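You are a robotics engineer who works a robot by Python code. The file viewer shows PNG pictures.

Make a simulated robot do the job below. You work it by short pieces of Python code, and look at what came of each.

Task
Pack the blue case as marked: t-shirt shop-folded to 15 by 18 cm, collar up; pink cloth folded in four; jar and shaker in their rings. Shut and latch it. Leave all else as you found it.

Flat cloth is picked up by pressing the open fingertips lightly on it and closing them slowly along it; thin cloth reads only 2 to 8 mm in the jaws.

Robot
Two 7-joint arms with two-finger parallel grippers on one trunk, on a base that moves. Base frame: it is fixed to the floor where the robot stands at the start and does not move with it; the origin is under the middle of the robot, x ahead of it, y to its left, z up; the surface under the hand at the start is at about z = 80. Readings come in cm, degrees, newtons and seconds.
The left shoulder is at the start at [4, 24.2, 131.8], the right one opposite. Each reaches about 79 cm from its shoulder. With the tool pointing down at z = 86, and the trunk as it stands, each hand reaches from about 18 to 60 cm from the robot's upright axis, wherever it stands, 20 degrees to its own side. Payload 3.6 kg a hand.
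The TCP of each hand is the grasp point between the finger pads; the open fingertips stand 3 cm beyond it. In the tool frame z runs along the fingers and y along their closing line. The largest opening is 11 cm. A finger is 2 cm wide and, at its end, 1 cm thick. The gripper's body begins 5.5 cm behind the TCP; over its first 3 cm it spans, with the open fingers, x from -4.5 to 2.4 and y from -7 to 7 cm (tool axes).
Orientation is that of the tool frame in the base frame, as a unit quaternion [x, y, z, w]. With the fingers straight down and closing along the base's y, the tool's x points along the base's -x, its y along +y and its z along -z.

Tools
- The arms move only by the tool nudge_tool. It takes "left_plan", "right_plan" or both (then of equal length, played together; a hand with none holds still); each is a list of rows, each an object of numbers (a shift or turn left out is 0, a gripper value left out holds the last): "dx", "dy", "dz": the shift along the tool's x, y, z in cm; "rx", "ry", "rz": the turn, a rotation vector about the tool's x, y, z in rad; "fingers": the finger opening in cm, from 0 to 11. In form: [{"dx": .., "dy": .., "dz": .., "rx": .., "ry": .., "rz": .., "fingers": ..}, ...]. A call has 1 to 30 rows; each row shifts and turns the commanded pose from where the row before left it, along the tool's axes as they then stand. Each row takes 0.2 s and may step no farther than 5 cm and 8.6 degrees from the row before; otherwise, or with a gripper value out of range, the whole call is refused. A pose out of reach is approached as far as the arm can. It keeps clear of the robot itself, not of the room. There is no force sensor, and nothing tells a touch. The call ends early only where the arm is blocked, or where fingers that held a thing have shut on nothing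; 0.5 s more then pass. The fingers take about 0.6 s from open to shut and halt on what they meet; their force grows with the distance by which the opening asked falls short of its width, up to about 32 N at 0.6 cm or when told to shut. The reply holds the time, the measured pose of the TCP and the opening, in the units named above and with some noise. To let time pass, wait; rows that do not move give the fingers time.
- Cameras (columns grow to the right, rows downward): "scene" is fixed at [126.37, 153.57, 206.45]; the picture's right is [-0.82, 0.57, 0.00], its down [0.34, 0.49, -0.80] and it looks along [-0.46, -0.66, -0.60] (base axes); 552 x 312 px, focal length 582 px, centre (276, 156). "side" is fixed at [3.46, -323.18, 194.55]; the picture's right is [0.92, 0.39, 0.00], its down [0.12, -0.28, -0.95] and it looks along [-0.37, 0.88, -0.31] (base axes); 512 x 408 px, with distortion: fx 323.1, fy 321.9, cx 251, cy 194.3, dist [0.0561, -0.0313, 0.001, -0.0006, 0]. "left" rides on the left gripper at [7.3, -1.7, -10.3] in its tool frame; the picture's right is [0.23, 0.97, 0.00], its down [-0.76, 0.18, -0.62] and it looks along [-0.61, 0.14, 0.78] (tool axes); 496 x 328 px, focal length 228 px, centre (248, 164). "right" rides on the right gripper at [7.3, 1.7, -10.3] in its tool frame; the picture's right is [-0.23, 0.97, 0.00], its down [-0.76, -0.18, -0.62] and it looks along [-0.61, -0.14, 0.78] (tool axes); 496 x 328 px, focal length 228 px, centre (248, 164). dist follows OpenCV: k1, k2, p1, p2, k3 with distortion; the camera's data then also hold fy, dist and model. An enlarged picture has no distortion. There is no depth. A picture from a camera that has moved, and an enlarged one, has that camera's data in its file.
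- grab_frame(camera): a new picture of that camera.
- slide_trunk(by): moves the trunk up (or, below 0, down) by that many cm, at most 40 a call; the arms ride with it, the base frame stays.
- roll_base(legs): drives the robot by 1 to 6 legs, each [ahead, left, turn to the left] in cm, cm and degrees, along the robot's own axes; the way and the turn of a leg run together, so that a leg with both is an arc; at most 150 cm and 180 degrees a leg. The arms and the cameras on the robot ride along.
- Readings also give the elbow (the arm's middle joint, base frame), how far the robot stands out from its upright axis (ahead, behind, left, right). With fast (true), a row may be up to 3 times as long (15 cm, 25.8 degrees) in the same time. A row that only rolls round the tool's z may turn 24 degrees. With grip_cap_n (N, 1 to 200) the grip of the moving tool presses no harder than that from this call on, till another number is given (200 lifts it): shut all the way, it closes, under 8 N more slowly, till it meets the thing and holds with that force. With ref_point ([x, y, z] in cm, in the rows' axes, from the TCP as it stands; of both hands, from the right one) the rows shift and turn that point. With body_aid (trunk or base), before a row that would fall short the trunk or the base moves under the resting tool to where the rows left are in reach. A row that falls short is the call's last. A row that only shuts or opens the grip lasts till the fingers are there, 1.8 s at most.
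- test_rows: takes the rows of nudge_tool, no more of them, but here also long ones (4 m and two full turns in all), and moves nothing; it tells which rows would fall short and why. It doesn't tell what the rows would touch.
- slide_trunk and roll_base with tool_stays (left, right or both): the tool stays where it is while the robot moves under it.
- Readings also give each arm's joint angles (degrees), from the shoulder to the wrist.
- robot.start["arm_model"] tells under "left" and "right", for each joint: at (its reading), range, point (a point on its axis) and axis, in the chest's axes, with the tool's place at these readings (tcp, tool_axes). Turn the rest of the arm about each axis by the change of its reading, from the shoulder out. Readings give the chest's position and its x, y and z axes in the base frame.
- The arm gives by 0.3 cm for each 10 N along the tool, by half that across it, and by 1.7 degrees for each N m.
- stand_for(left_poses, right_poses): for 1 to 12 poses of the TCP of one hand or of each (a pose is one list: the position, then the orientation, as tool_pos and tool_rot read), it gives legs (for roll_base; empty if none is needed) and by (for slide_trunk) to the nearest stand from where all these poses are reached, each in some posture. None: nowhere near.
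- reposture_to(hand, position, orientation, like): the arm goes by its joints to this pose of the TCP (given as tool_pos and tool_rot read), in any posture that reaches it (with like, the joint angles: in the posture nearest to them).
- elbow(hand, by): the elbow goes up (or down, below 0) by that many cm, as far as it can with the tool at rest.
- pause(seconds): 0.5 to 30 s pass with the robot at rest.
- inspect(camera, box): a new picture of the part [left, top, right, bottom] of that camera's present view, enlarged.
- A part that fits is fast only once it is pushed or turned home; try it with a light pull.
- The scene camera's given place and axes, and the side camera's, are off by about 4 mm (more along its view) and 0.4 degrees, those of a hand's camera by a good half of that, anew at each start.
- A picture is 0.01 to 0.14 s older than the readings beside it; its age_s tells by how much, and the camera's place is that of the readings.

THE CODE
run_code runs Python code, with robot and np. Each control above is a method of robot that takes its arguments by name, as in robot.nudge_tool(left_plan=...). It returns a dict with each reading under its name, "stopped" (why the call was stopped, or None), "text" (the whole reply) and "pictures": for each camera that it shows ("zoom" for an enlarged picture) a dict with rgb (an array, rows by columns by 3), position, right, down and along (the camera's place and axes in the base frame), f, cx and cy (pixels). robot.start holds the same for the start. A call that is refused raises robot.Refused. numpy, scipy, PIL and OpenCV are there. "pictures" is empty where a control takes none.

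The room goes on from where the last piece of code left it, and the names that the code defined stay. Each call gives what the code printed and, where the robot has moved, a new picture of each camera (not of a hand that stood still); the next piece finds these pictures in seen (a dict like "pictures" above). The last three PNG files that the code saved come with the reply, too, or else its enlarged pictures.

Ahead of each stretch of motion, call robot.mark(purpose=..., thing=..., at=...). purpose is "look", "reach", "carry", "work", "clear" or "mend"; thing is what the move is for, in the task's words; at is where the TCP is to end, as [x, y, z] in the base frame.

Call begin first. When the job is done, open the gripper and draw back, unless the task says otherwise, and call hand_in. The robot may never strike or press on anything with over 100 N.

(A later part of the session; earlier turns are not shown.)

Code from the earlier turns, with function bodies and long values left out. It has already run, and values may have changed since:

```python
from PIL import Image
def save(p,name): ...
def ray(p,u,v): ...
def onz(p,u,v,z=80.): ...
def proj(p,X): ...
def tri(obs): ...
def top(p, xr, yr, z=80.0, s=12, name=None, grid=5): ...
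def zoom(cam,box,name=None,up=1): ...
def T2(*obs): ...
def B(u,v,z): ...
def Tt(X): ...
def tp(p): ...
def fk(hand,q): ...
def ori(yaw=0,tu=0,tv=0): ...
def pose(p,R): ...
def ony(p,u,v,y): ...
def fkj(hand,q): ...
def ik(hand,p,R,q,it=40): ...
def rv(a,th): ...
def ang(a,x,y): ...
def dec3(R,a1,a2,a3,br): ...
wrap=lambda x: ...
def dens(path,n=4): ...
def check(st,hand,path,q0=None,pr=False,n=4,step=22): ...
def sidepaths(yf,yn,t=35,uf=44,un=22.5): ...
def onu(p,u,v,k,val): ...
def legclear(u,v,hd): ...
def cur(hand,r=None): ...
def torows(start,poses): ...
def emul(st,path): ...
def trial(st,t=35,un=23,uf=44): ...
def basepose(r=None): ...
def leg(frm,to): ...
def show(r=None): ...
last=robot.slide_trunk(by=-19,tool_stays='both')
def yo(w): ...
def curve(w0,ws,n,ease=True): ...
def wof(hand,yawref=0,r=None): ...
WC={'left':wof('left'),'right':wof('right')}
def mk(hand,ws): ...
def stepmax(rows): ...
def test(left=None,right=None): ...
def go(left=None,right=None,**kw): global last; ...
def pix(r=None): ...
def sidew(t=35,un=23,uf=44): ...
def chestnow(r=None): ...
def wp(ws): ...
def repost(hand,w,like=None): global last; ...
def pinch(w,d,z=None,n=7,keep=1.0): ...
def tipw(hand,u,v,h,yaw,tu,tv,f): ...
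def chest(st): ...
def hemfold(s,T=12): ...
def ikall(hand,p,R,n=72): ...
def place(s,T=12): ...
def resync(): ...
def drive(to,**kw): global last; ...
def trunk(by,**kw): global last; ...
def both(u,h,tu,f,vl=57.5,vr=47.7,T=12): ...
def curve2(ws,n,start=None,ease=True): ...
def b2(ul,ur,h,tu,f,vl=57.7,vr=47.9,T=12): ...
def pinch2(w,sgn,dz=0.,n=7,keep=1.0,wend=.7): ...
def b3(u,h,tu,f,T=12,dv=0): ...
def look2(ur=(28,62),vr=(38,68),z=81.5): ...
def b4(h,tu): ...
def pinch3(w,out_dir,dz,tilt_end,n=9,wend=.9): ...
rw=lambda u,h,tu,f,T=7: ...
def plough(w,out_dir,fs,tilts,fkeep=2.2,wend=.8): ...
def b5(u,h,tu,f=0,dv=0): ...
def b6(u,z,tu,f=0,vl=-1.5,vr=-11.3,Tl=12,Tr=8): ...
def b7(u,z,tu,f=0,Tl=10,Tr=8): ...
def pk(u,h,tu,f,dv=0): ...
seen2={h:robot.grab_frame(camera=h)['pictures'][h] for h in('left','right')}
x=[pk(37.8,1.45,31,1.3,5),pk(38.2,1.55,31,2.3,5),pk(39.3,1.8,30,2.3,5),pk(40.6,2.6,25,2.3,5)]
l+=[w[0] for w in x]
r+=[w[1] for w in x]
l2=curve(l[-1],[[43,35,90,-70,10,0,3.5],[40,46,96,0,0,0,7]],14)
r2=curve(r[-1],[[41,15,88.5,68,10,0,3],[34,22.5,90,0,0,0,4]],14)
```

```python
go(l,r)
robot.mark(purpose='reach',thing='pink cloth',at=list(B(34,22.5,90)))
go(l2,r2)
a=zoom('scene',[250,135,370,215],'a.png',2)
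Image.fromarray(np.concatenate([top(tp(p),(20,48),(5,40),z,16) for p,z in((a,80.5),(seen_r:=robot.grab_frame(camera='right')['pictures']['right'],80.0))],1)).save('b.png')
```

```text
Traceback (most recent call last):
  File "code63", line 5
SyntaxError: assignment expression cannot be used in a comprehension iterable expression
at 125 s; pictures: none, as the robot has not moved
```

```python
robot.mark(purpose='work',thing='pink cloth',at=list(B(39,23,84)))
go(l,r)
robot.mark(purpose='reach',thing='pink cloth',at=list(B(34,22.5,90)))
go(l2,r2)
def grab(h): return tp(robot.grab_frame(camera=h)['pictures'][h])
a=zoom('scene',[250,135,370,215],'a.png',2);gr=grab('right')
Image.fromarray(np.concatenate([top(tp(a),(20,48),(5,40),80.5,16),top(gr,(20,48),(5,40),80.0,16)],1)).save('b.png')
```

```text
left asked [ 41.9   31.7   85.22 -90.    25.     0.     2.3 ] got [ 41.9   31.68  85.08 -90.07  25.06   0.1    2.32]
right asked [41.87 14.3  85.07 90.   25.    0.    2.3 ] got [41.93 14.33 84.92 90.09 25.13  0.05  2.32]
left asked [40. 46. 96.  0. -0.  0.  7.] got [40.06 46.01 95.84  0.13  0.11 -0.01  7.01]
right asked [34.  22.5 90.  -0.   0.   0.   4. ] got [34.04 22.59 89.83 -0.21  0.23 -0.02  3.82]
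at 133 s; pictures: scene, right, left, side, a.png, b.png
```

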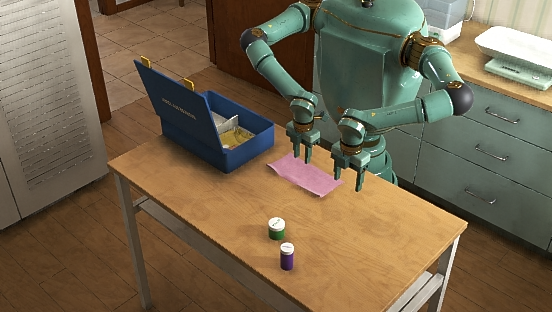

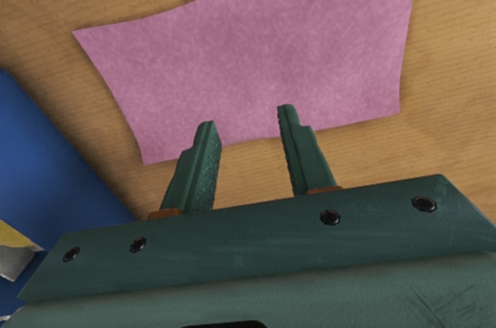

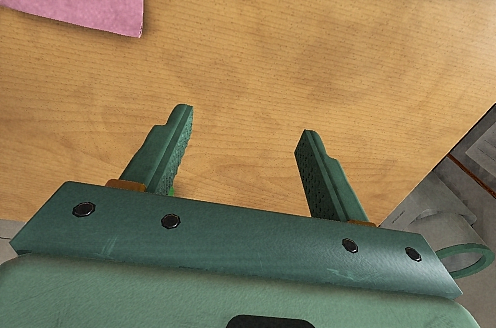

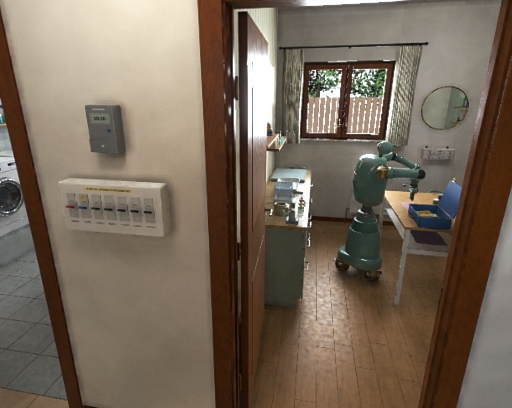

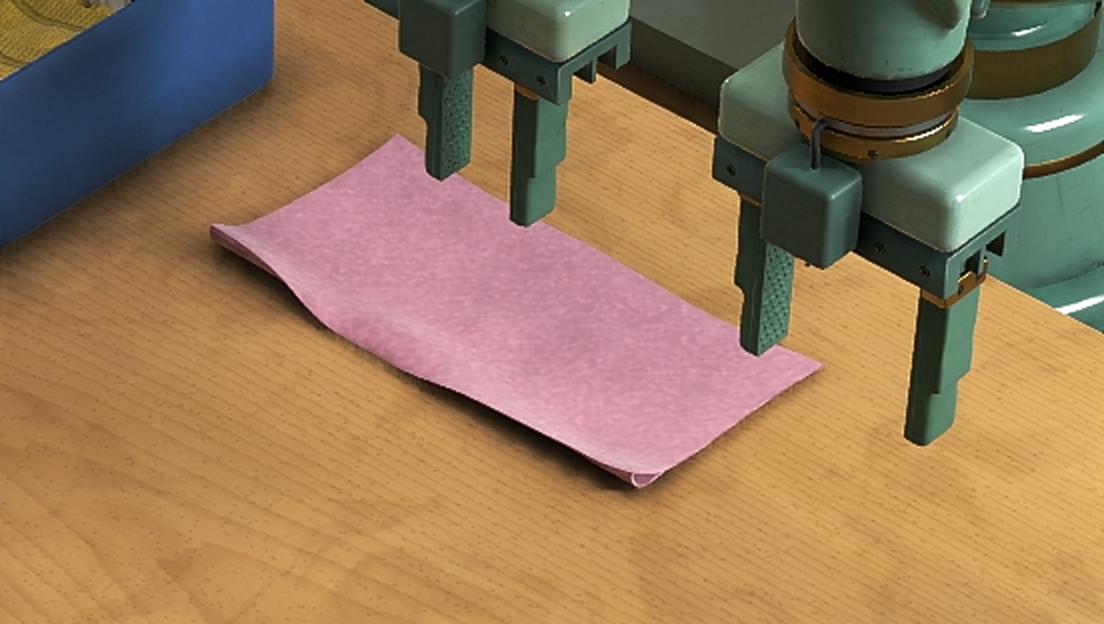

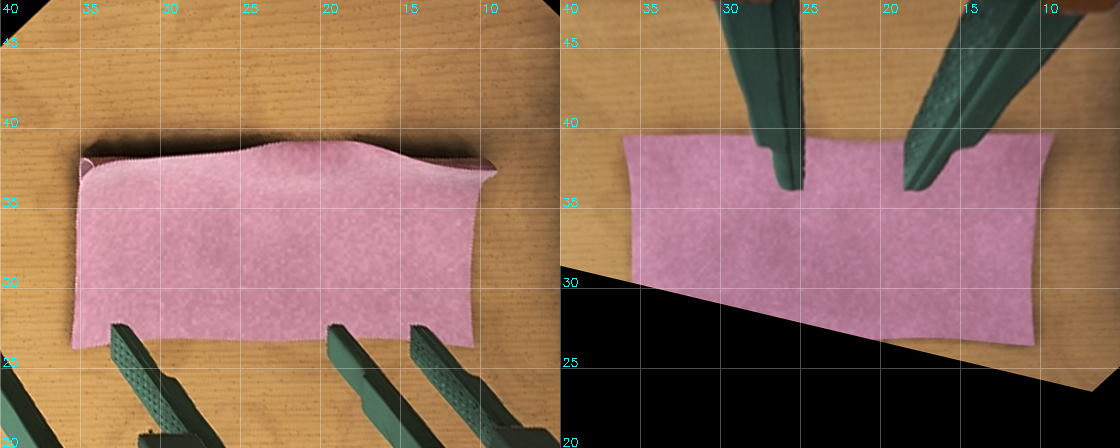

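```python
robot.mark(purpose='reach',thing='pink cloth',at=list(B(32.7,23,82.8)))
r=curve(WC['right'],[[32.7,22.95,83.8,0,0,0,4.4]],4)+[[32.7,22.95,83.2,0,0,0,4.4],[32.7,22.95,82.8,0,0,0,4.4]]
go(right=r)
dz=wof('right')[2]-82.8
print(dz)
if .0<dz<.4:
    go(right=pinch(WC['right'],(0,0),82.8,n=8))
a=zoom('scene',[250,135,370,215],'a.png',2);gr=grab('right')
Image.fromarray(np.concatenate([top(tp(a),(20,48),(5,40),80.5,16),top(gr,(20,48),(5,40),80.0,16)],1)).save('b.png')
```

```text
right asked [32.7  22.95 82.8   0.    0.    0.    4.4 ] got [32.72 23.05 82.9  -0.21  0.22 -0.14  4.23]
0.10000000000000853
right asked [32.7  22.95 82.8   0.    0.    0.    0.  ] got [32.69 23.08 82.9  -0.21 -0.1   0.13  0.22]
at 138 s; pictures: scene, right, side, a.png, b.png
```

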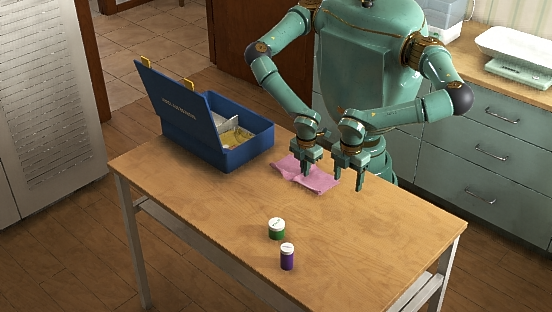

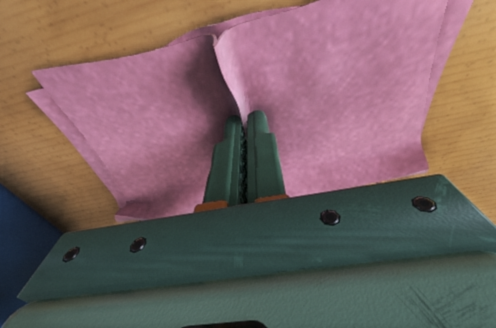

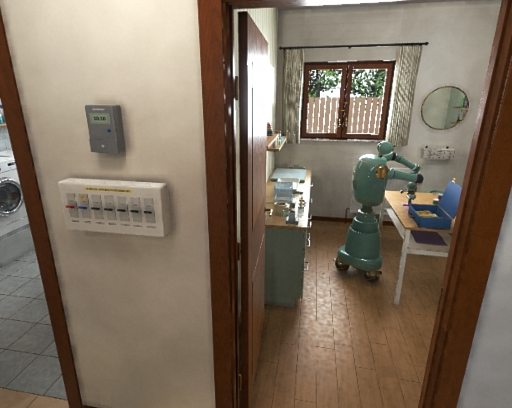

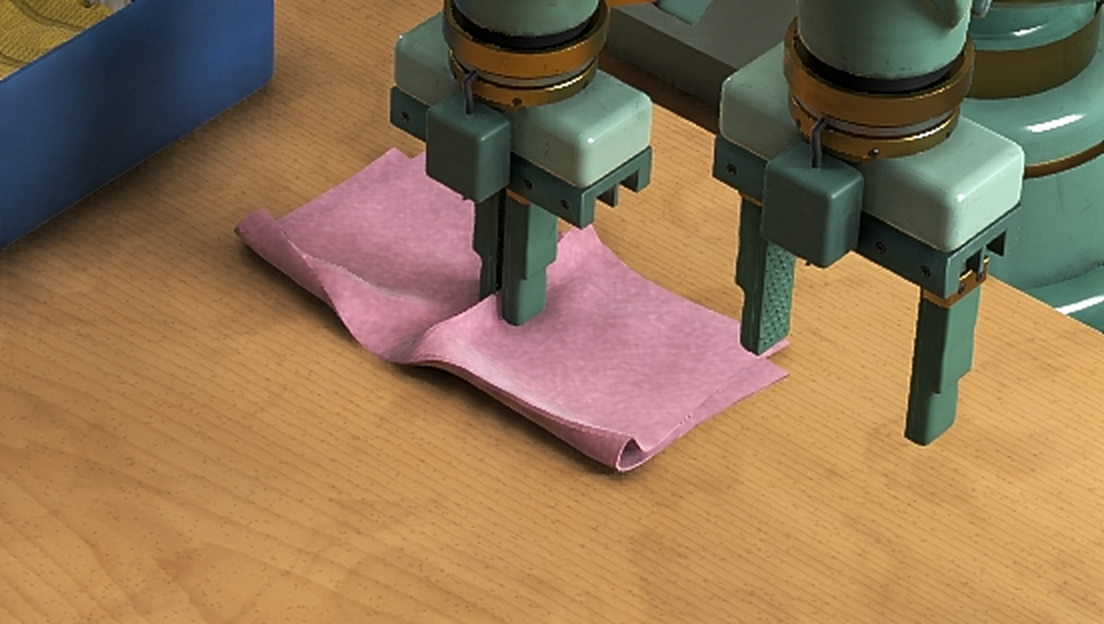

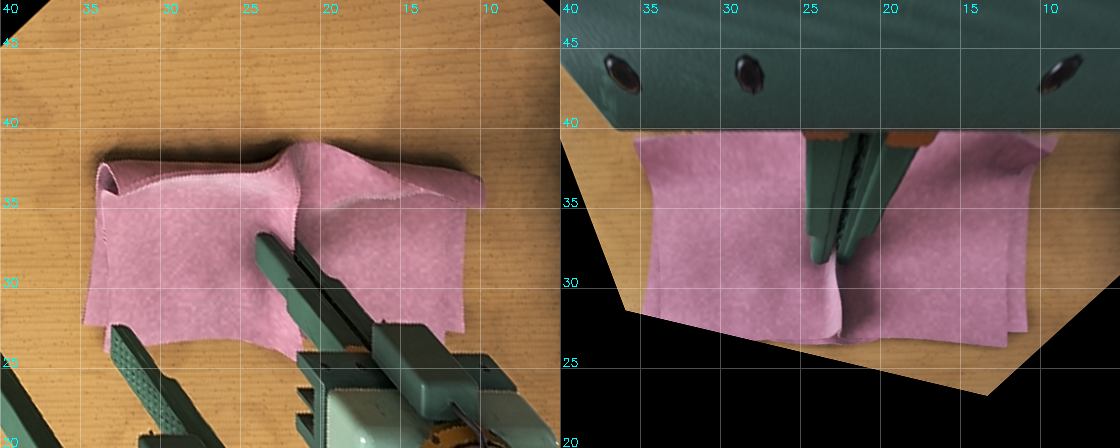

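```python
robot.mark(purpose='mend',thing='pink cloth',at=list(B(32.7,13,87)))
r=[[32.7,22.95,82.82,0,0,0,f] for f in(1.2,2,2.8,3.6,4.3,4.3)]
r2=curve(r[-1],[[32.7,22.5,85,0,0,0,4.3],[32.7,17,86.5,0,0,0,4],[32.7,13,86,0,0,-2,3.6]],7)
go(right=r+r2)
a=zoom('scene',[250,135,370,215],'a.png',2);gr=grab('right')
Image.fromarray(np.concatenate([top(tp(a),(20,48),(0,40),80.5,16),top(gr,(20,48),(0,40),80.0,16)],1)).save('b.png')
```

```text
right asked [32.7 13.  86.   0.   0.  -2.   3.6] got [32.71 13.03 85.82 -0.09  0.15 -1.86  3.61]
at 143 s; pictures: scene, right, side, a.png, b.png
```

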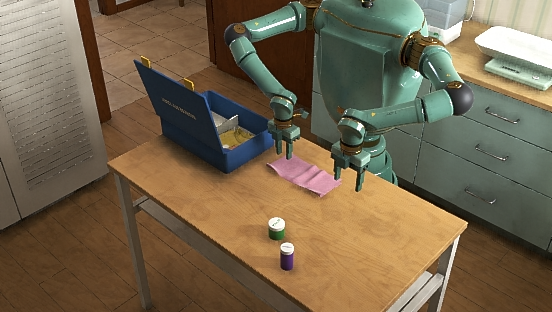

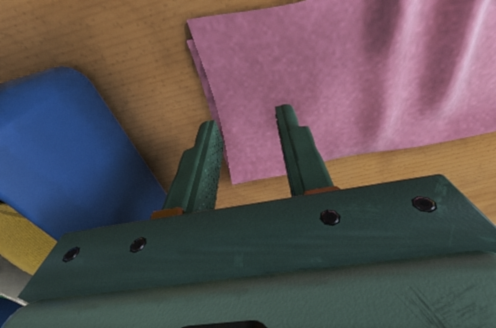

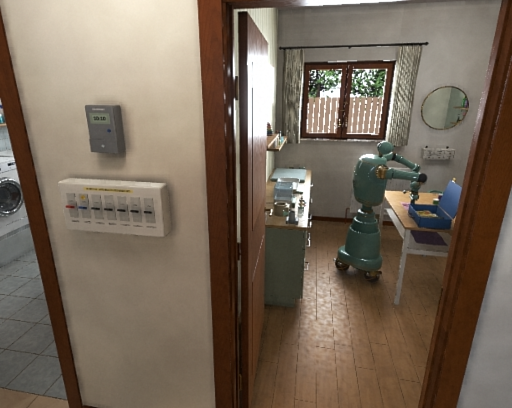

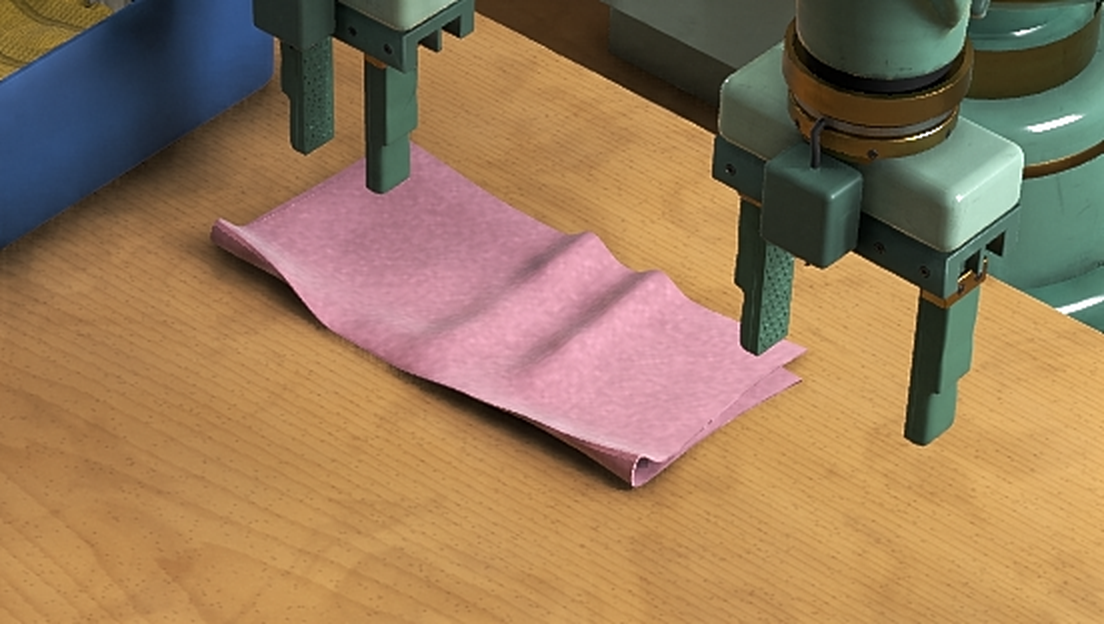

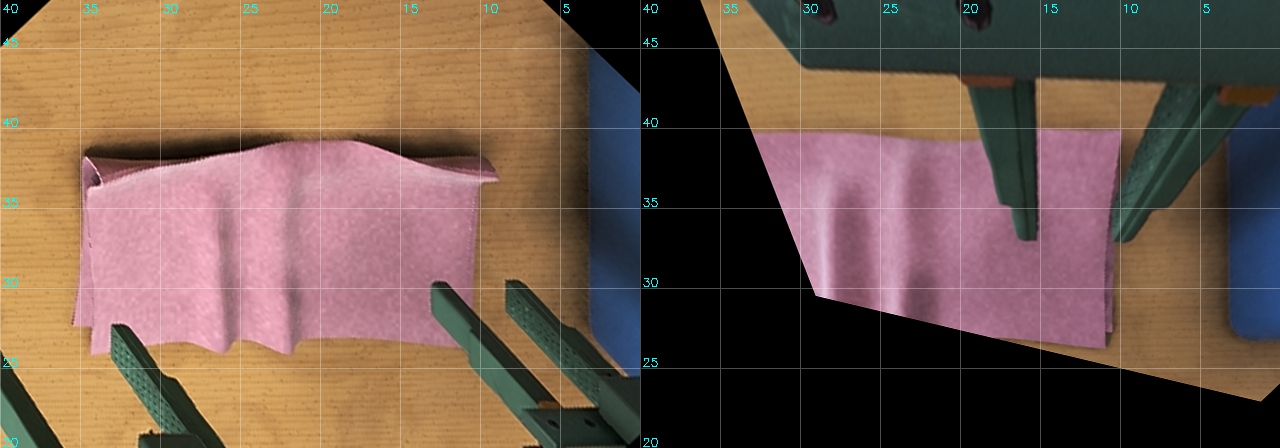

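```python
robot.mark(purpose='reach',thing='pink cloth',at=list(B(32.9,11.8,82.8)))
r=[tipw('right',32.9,12.3,2,0,0,-3,3.6),tipw('right',32.9,11.9,.9,0,0,-3,3.6),tipw('right',32.9,11.85,.35,0,0,-3,3.6),tipw('right',32.9,11.85,0,0,0,-3,3.6)]
go(right=r)
dz=wof('right')[2]-r[-1][2];print(dz)
if .0<dz<.4:
    go(right=plough(WC['right'],(0,-1,0),[3.1,2.6,2.1,1.7,1.2,.6,0],[(0,t) for t in(-3.3,-3.8,-4.3,-4.5,-4.5,-4.5,-4.5)],fkeep=1.6,wend=.4))
a=zoom('right',[130,20,370,200],'a.png',2);b=zoom('scene',[250,135,350,205],'b.png',2)
```

```text
right asked [32.9  11.69 82.75  0.    0.   -3.    3.6 ] got [32.92 11.73 82.83 -0.08  0.15 -3.01  3.63]
0.08411139573627224
right asked [32.9  13.21 82.76  0.    0.   -4.5   0.  ] got [32.92 13.2  82.89 -0.2  -0.01 -4.49  0.29]
at 145 s; pictures: scene, right, side, a.png, b.png
```

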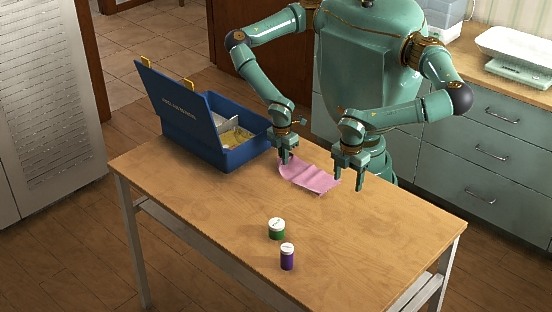

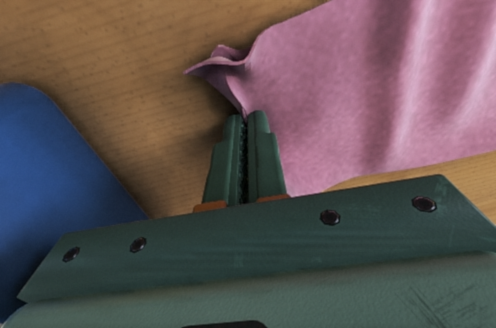

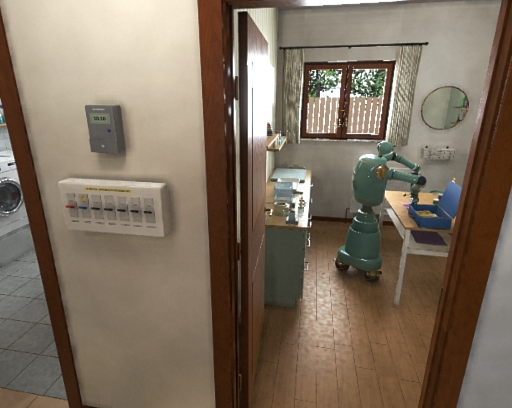

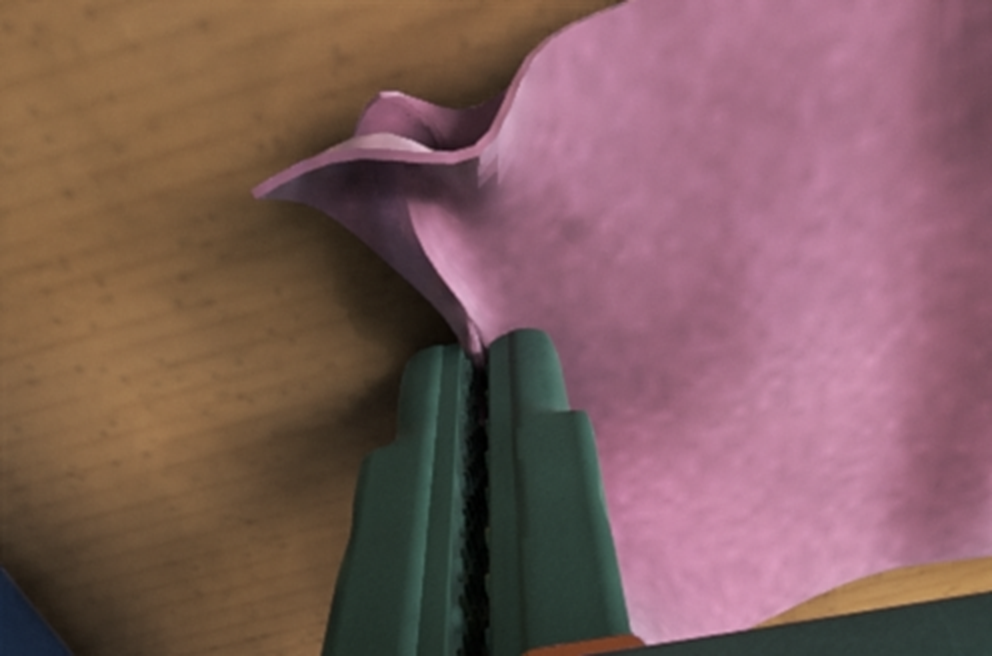

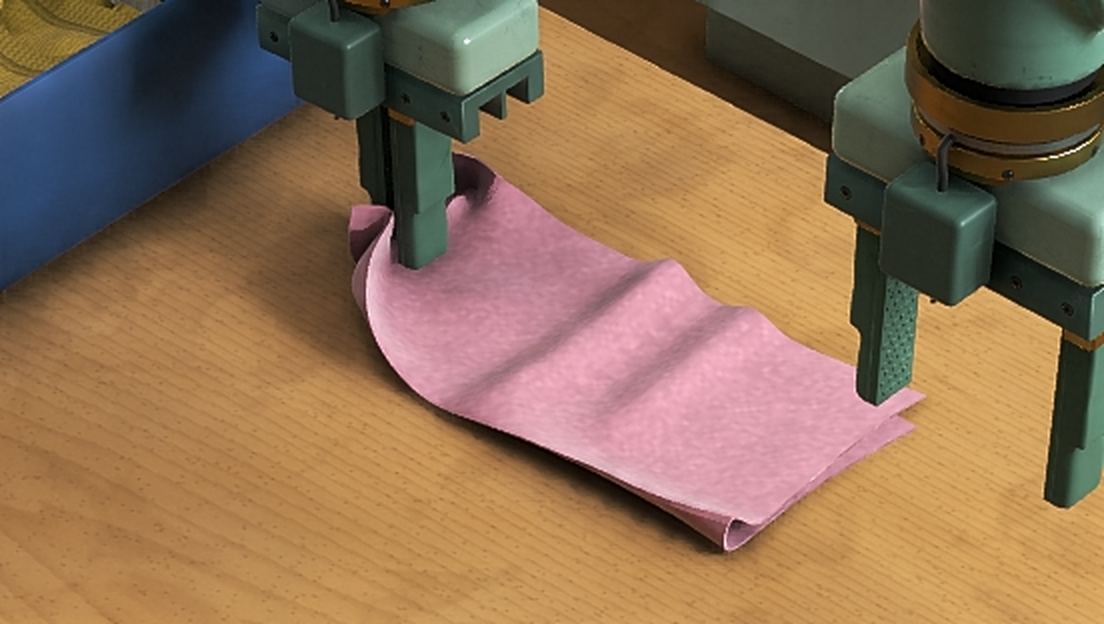

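```python
robot.mark(purpose='work',thing='pink cloth',at=list(B(32.9,33,84)))
tr=lambda v,h,tv,f=0,u=32.9: tipw('right',u,v,h,0,0,tv,f)
r=curve(WC['right'],[tr(14.3,3.3,0),tr(17.5,7,8)],7)
l=curve(WC['left'],[[42,54,97,0,-8,0,7]],7)
go(l,r)
drive((-7.4,28,0))
r=curve(WC['right'],[tr(29.3,5,24),tr(31.7,1.4,33)],7)
test(right=r+[tr(35.5,1,10,2)])
a=zoom('scene',[250,135,370,215],'a.png',2);show()
```

```text
left asked [42. 54. 97.  0. -8.  0.  7.] got [42.05 54.   96.85  0.06 -7.74 -0.13  7.01]
right asked [32.9  17.92 89.72  0.    0.    8.    0.  ] got [32.9  17.97 89.61  0.06  0.24  7.93  0.29]
base [-7.66 28.15 -0.1 ] None
[array([ 2.7, 23. ])] every row is in reach
left [42.06 62.75 96.85] z [ 0.14 -0.   -0.99] x [-0.99  0.   -0.14] w 7.01 [106.0, 62.5, -110.2, 102.6, 110.0, -83.7, 65.0]
right [32.94 26.76 89.56] z [-0.   -0.14 -0.99] x [-1.  0.  0.] w 0.29 [102.7, 3.9, -118.7, 96.3, 116.3, -81.9, 113.6]
base [-7.66 28.15 -0.1 ] chest z 120.88 t 149.2 stopped None
at 149 s; pictures: scene, right, left, side, a.png
```

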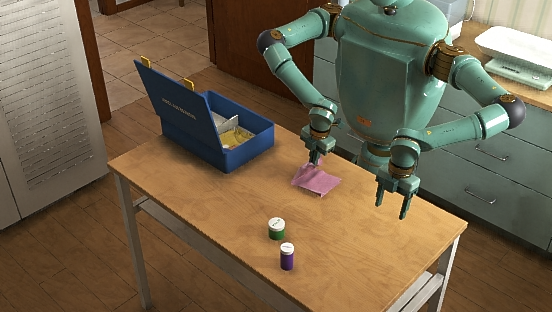

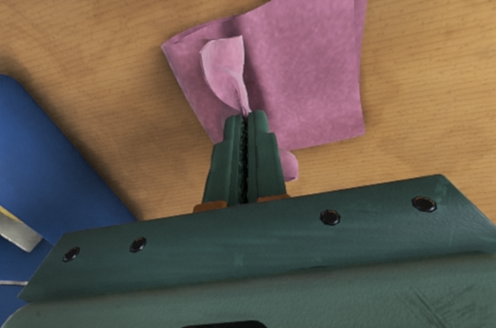

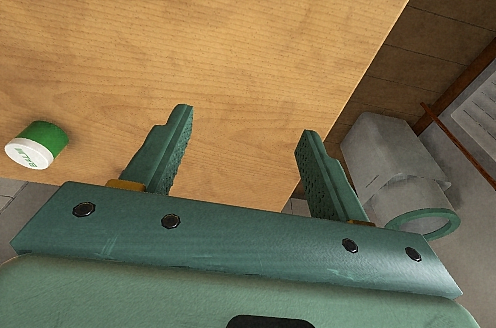

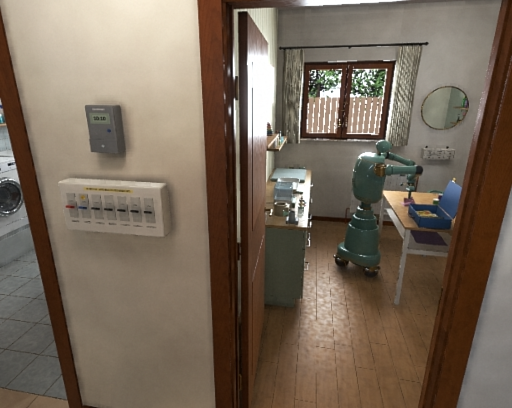

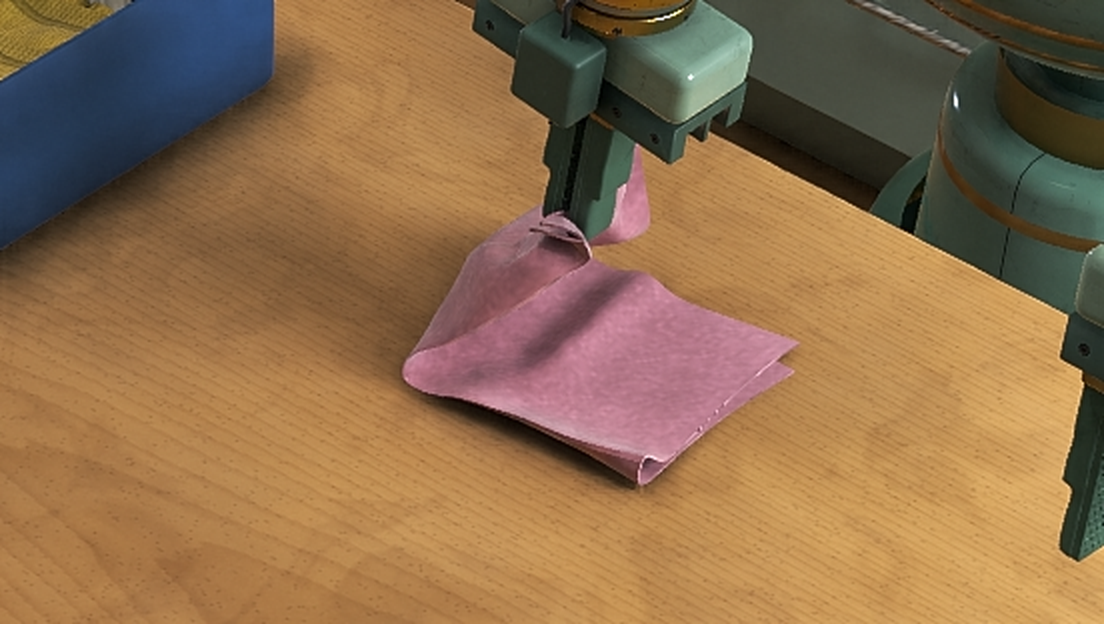

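```python
r=curve(WC['right'],[tr(29.5,5,24),tr(31.9,1.5,33)],8)
r+= [tr(32.0,1.5,32,1.2),tr(32.2,1.45,28,2.1)]
r+=curve(r[-1],[tr(32.8,1.05,15,2.1),tr(34.3,.85,4,2.1),tr(36.8,.8,0,2.1),tr(37,2,0,2.6),tr(34.5,4.5,2,3.6)],12)
test(right=r);go(right=r)
a=zoom('scene',[270,150,360,210],'a.png',2);gr=grab('right')
Image.fromarray(np.concatenate([top(tp(a),(20,46),(15,42),80.7,20),top(gr,(20,46),(15,42),80.3,20)],1)).save('b.png')
```

```text
[array([1.7, 4. ])] every row is in reach
right asked [32.9  34.6  87.25  0.    0.    2.    3.6 ] got [32.92 34.68 87.23  0.02 -0.26  1.98  3.6 ]
at 154 s; pictures: scene, right, side, a.png, b.png
```

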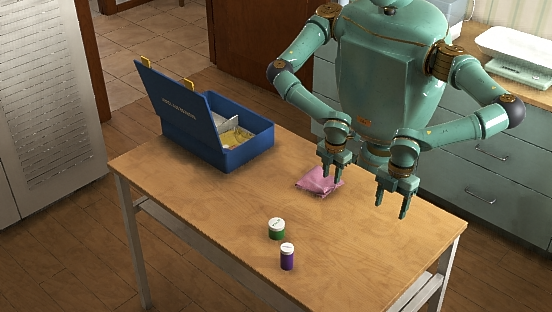

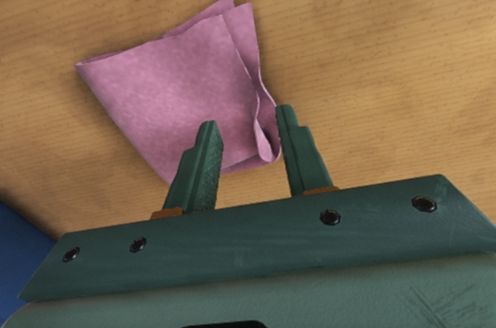

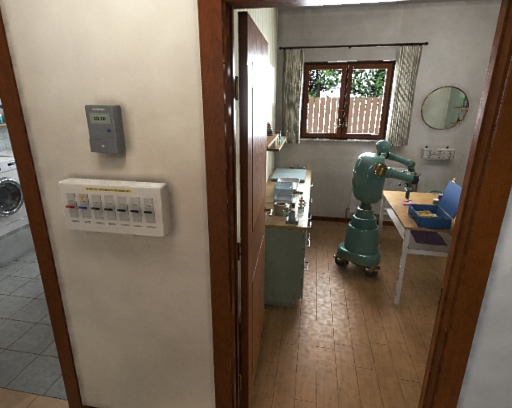

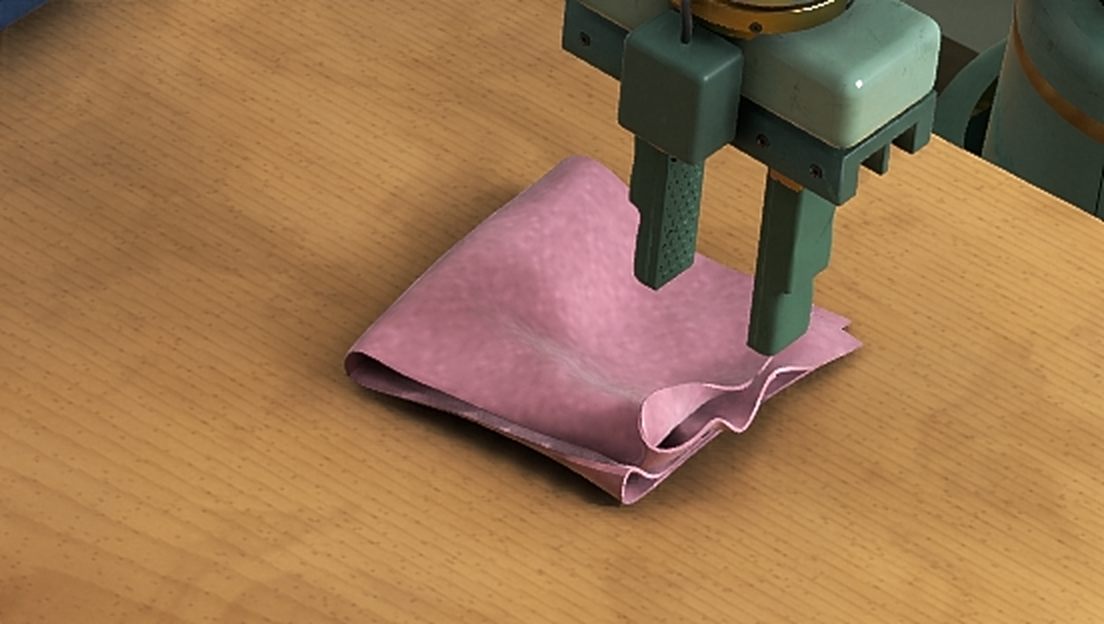

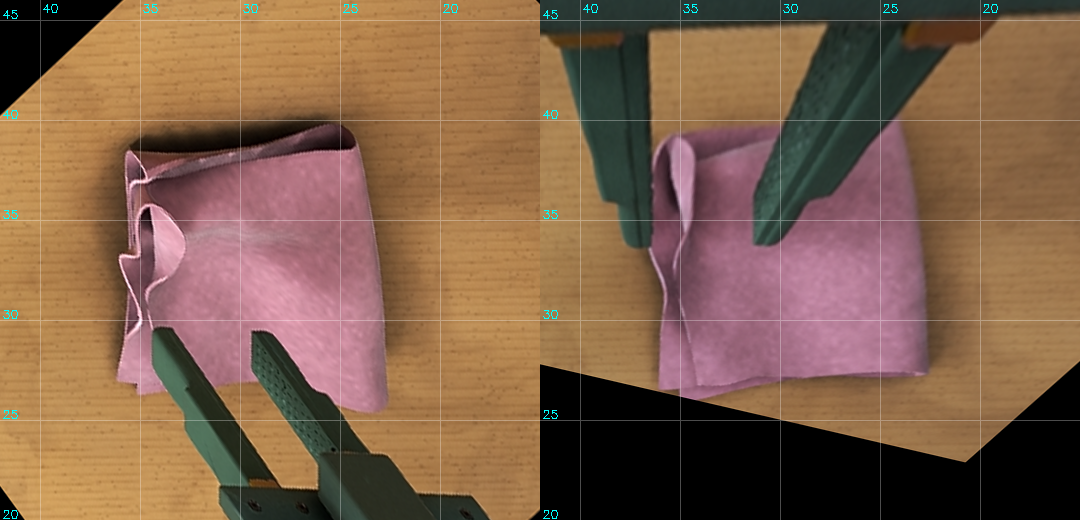

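```python
robot.mark(purpose='reach',thing='pink cloth',at=list(B(32.9,34.9,82.8)))
r=[tr(34.7,3,3,4.2),tr(34.7,1.7,4,4.2),tr(34.7,.8,4,4.2),tr(34.7,.35,4,4.2),tr(34.7,0.02,4,4.2)]
go(right=r)
dz=wof('right')[2]-r[-1][2];print(dz)
a=zoom('right',[130,20,370,200],'a.png',2)
if .03<dz<.45:
    go(right=plough(WC['right'],(0,1,0),[3.6,3.1,2.6,2.1,1.7,1.2,.6,0],[(0,t) for t in(4.4,5,5.6,6.3,7,7,7,7)],fkeep=1.6,wend=.5))
a=zoom('right',[130,20,370,200],'b.png',2);b=zoom('scene',[270,150,360,210],'c.png',2)
```

```text
right asked [32.9  34.91 82.76  0.    0.    4.    4.2 ] got [32.89 34.99 82.93  0.15 -0.05  4.04  4.2 ]
0.16730784922053488
right asked [32.9  33.22 82.78  0.    0.    7.    0.  ] got [32.87 33.51 83.28  0.04 -0.21  6.94  0.76]
at 157 s; pictures: scene, right, side, a.png, b.png, c.png
```

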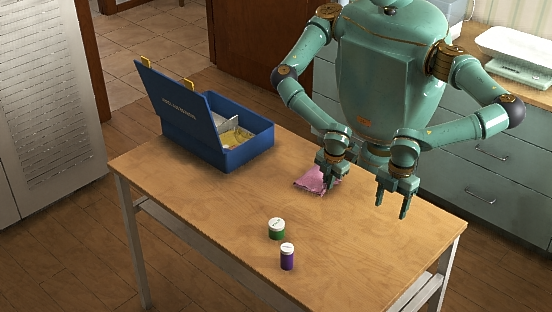

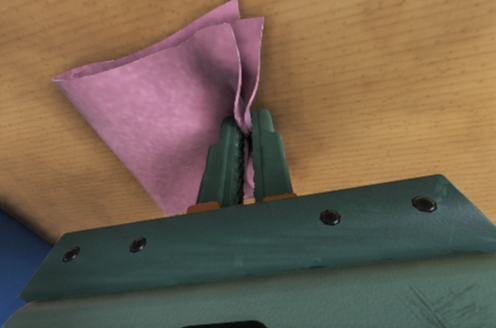

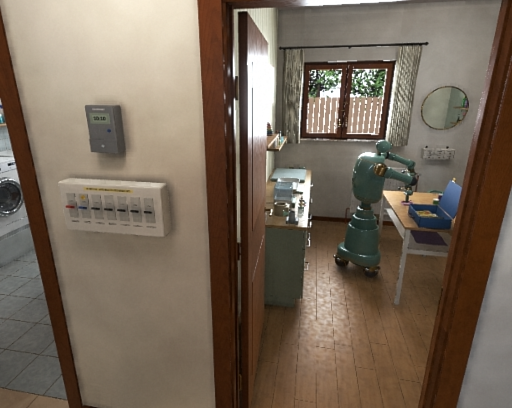

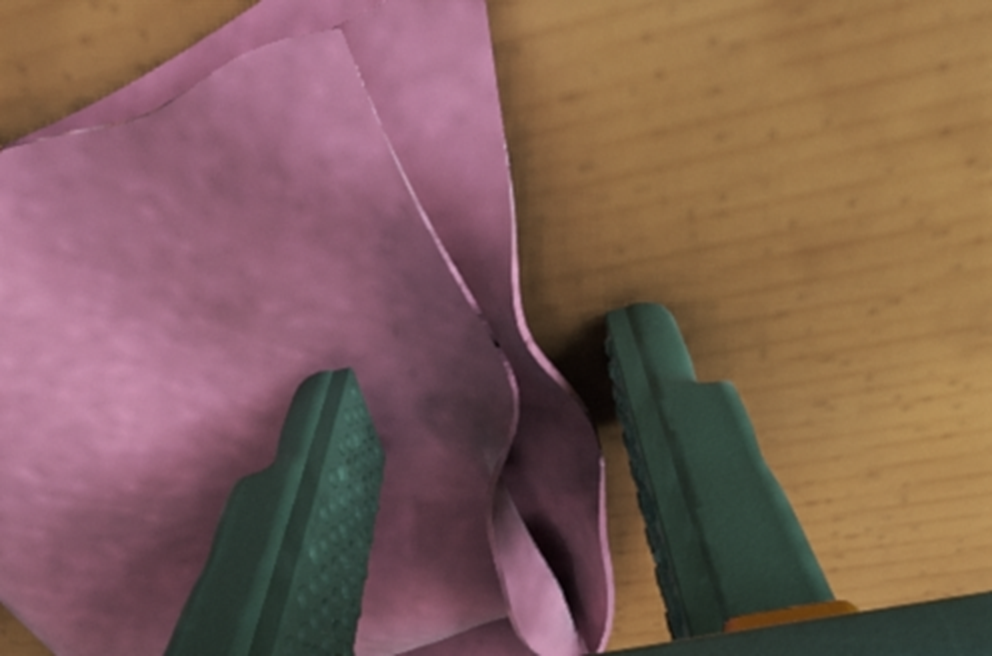

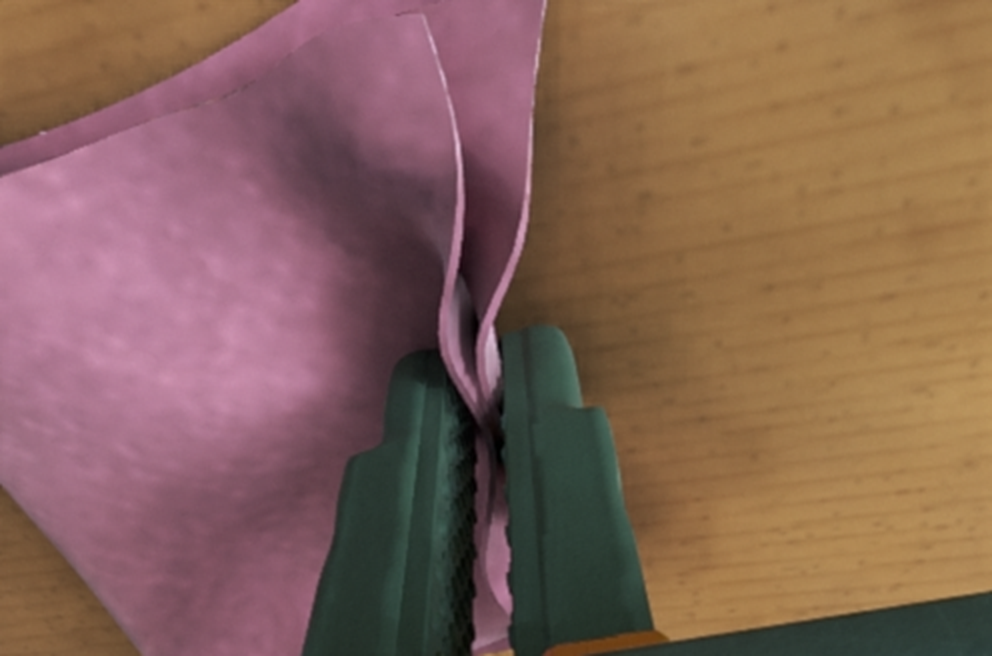

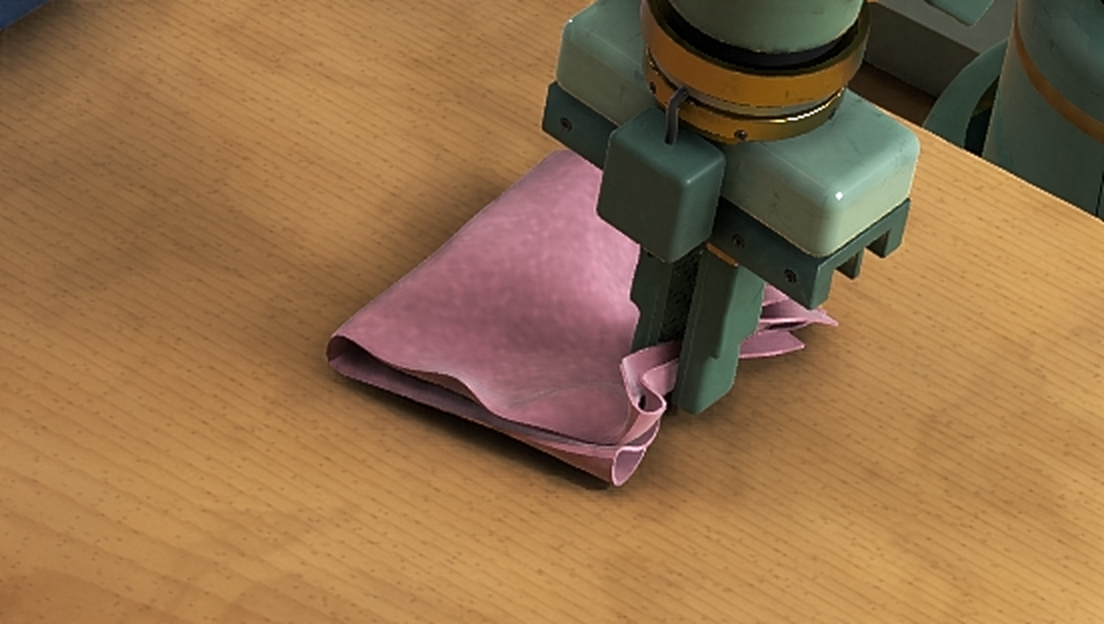

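```python
robot.mark(purpose='carry',thing='pink cloth',at=list(B(32.9,30.5,88)))
r=curve(WC['right'],[tr(32.6,2,5),tr(30.8,5.5,0)],6)
go(right=r)
a=zoom('right',[40,0,340,200],'a.png',2);b=zoom('scene',[270,140,360,210],'b.png',2);c=zoom('side',[390,185,425,213],'c.png',2)
```

```text
right asked [32.9  30.8  88.25  0.    0.    0.    0.  ] got [32.88 30.91 88.28  0.25  0.15  0.33  0.42]
at 159 s; pictures: scene, right, side, a.png, b.png, c.png
```

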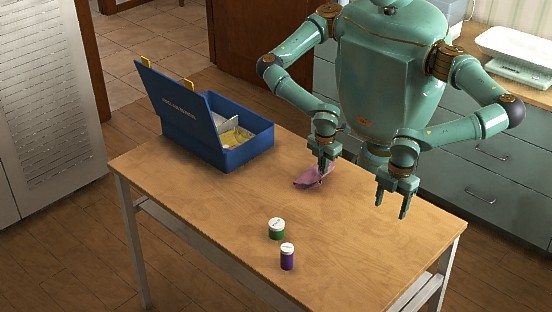

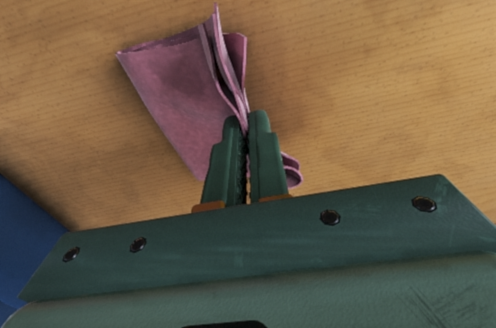

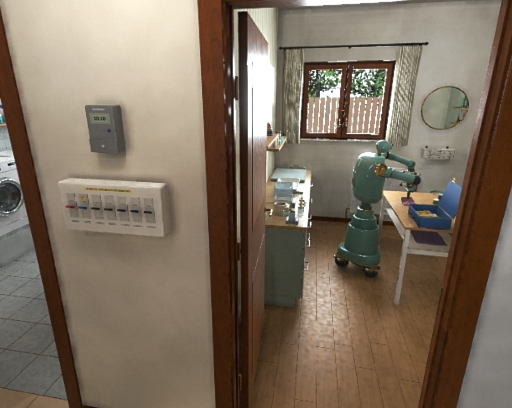

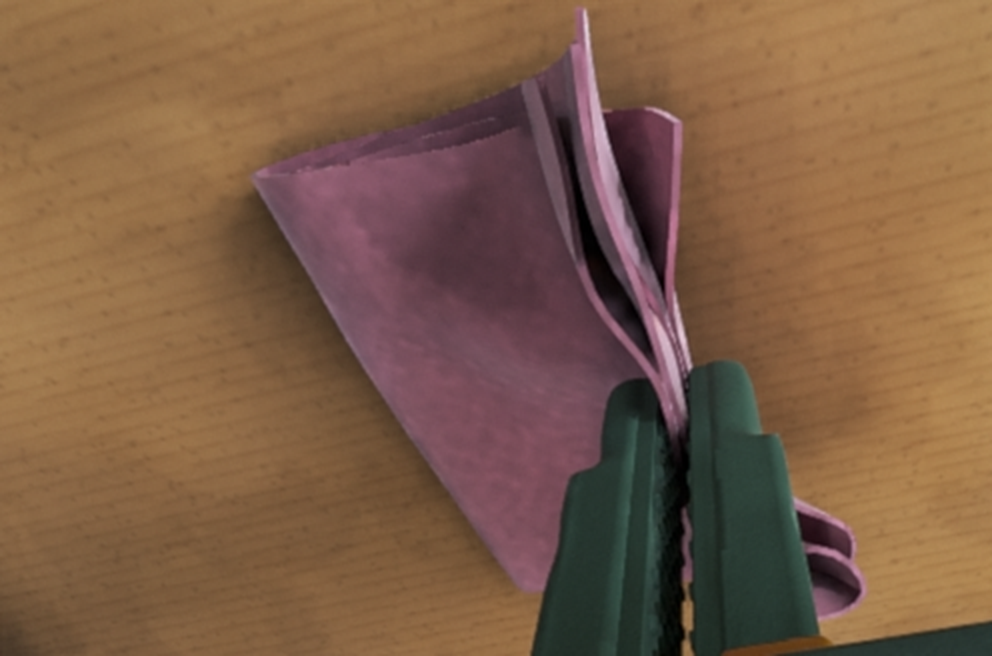

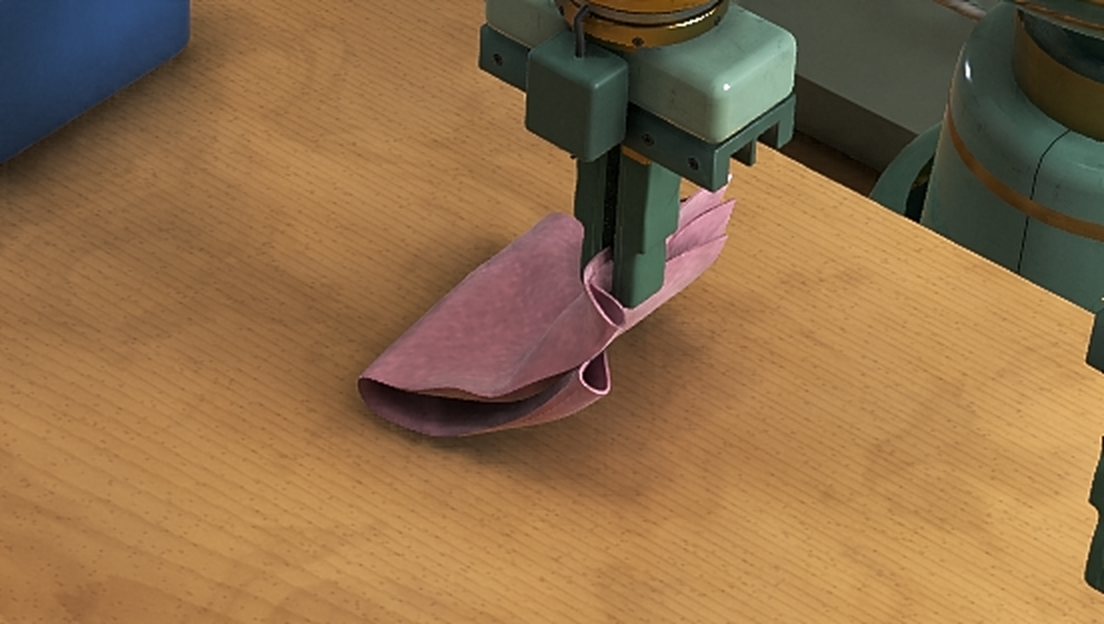

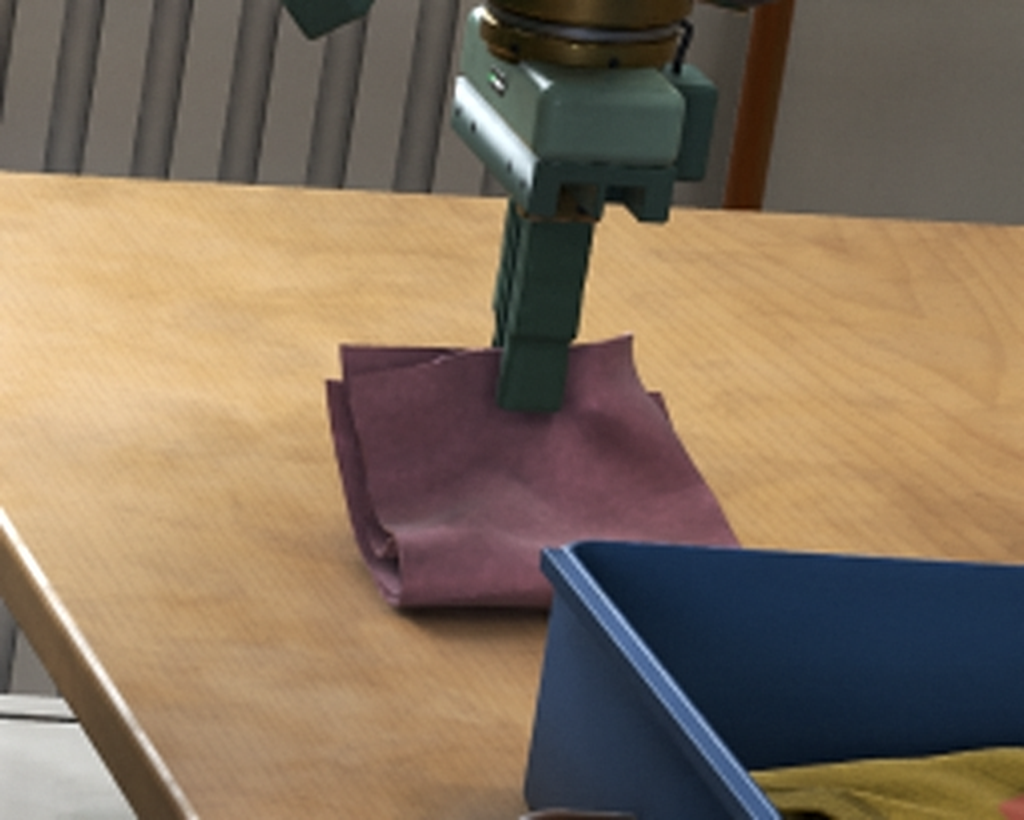

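```python
robot.mark(purpose='carry',thing='pink cloth',at=list(B(35.5,-29.5,106)))
r=curve(WC['right'],[tr(26.5,12,0,0,33.3),tr(19,21,0,0,34.3),tr(8,23.5,0,0,35.2),tr(-9.5,23.5,0,0,35.4)],20)
test(right=r);go(right=r)
if last['right_width']>.2:
    drive((-7.5,8.2,0));show()
gr=grab('right');top(gr,(22,55),(-38,-5),80.3,22,'a.png')
b=zoom('scene',[170,60,290,160],'b.png',2);c=zoom('side',[405,175,460,230],'c.png',2)
```

```text
[array([3., 0.])] every row is in reach
right asked [ 35.4   -9.5  106.25   0.     0.     0.     0.  ] got [ 35.34  -9.41 106.26   0.13   0.13   0.1    0.42]
base [-7.45  8.   -0.2 ] None
left [42.18 43.03 96.84] z [ 0.14 -0.   -0.99] x [-0.99 -0.   -0.14] w 7.01 [105.9, 62.4, -110.3, 102.6, 109.9, -83.6, 65.0]
right [ 35.61 -29.2  106.24] z [-0. -0. -1.] x [-1. -0.  0.] w 0.42 [102.8, 71.8, -87.9, 110.4, 134.2, -118.7, 78.8]
base [-7.45  8.   -0.2 ] chest z 120.94 t 165.8 stopped None
at 167 s; pictures: scene, right, left, side, a.png, b.png, c.png
```

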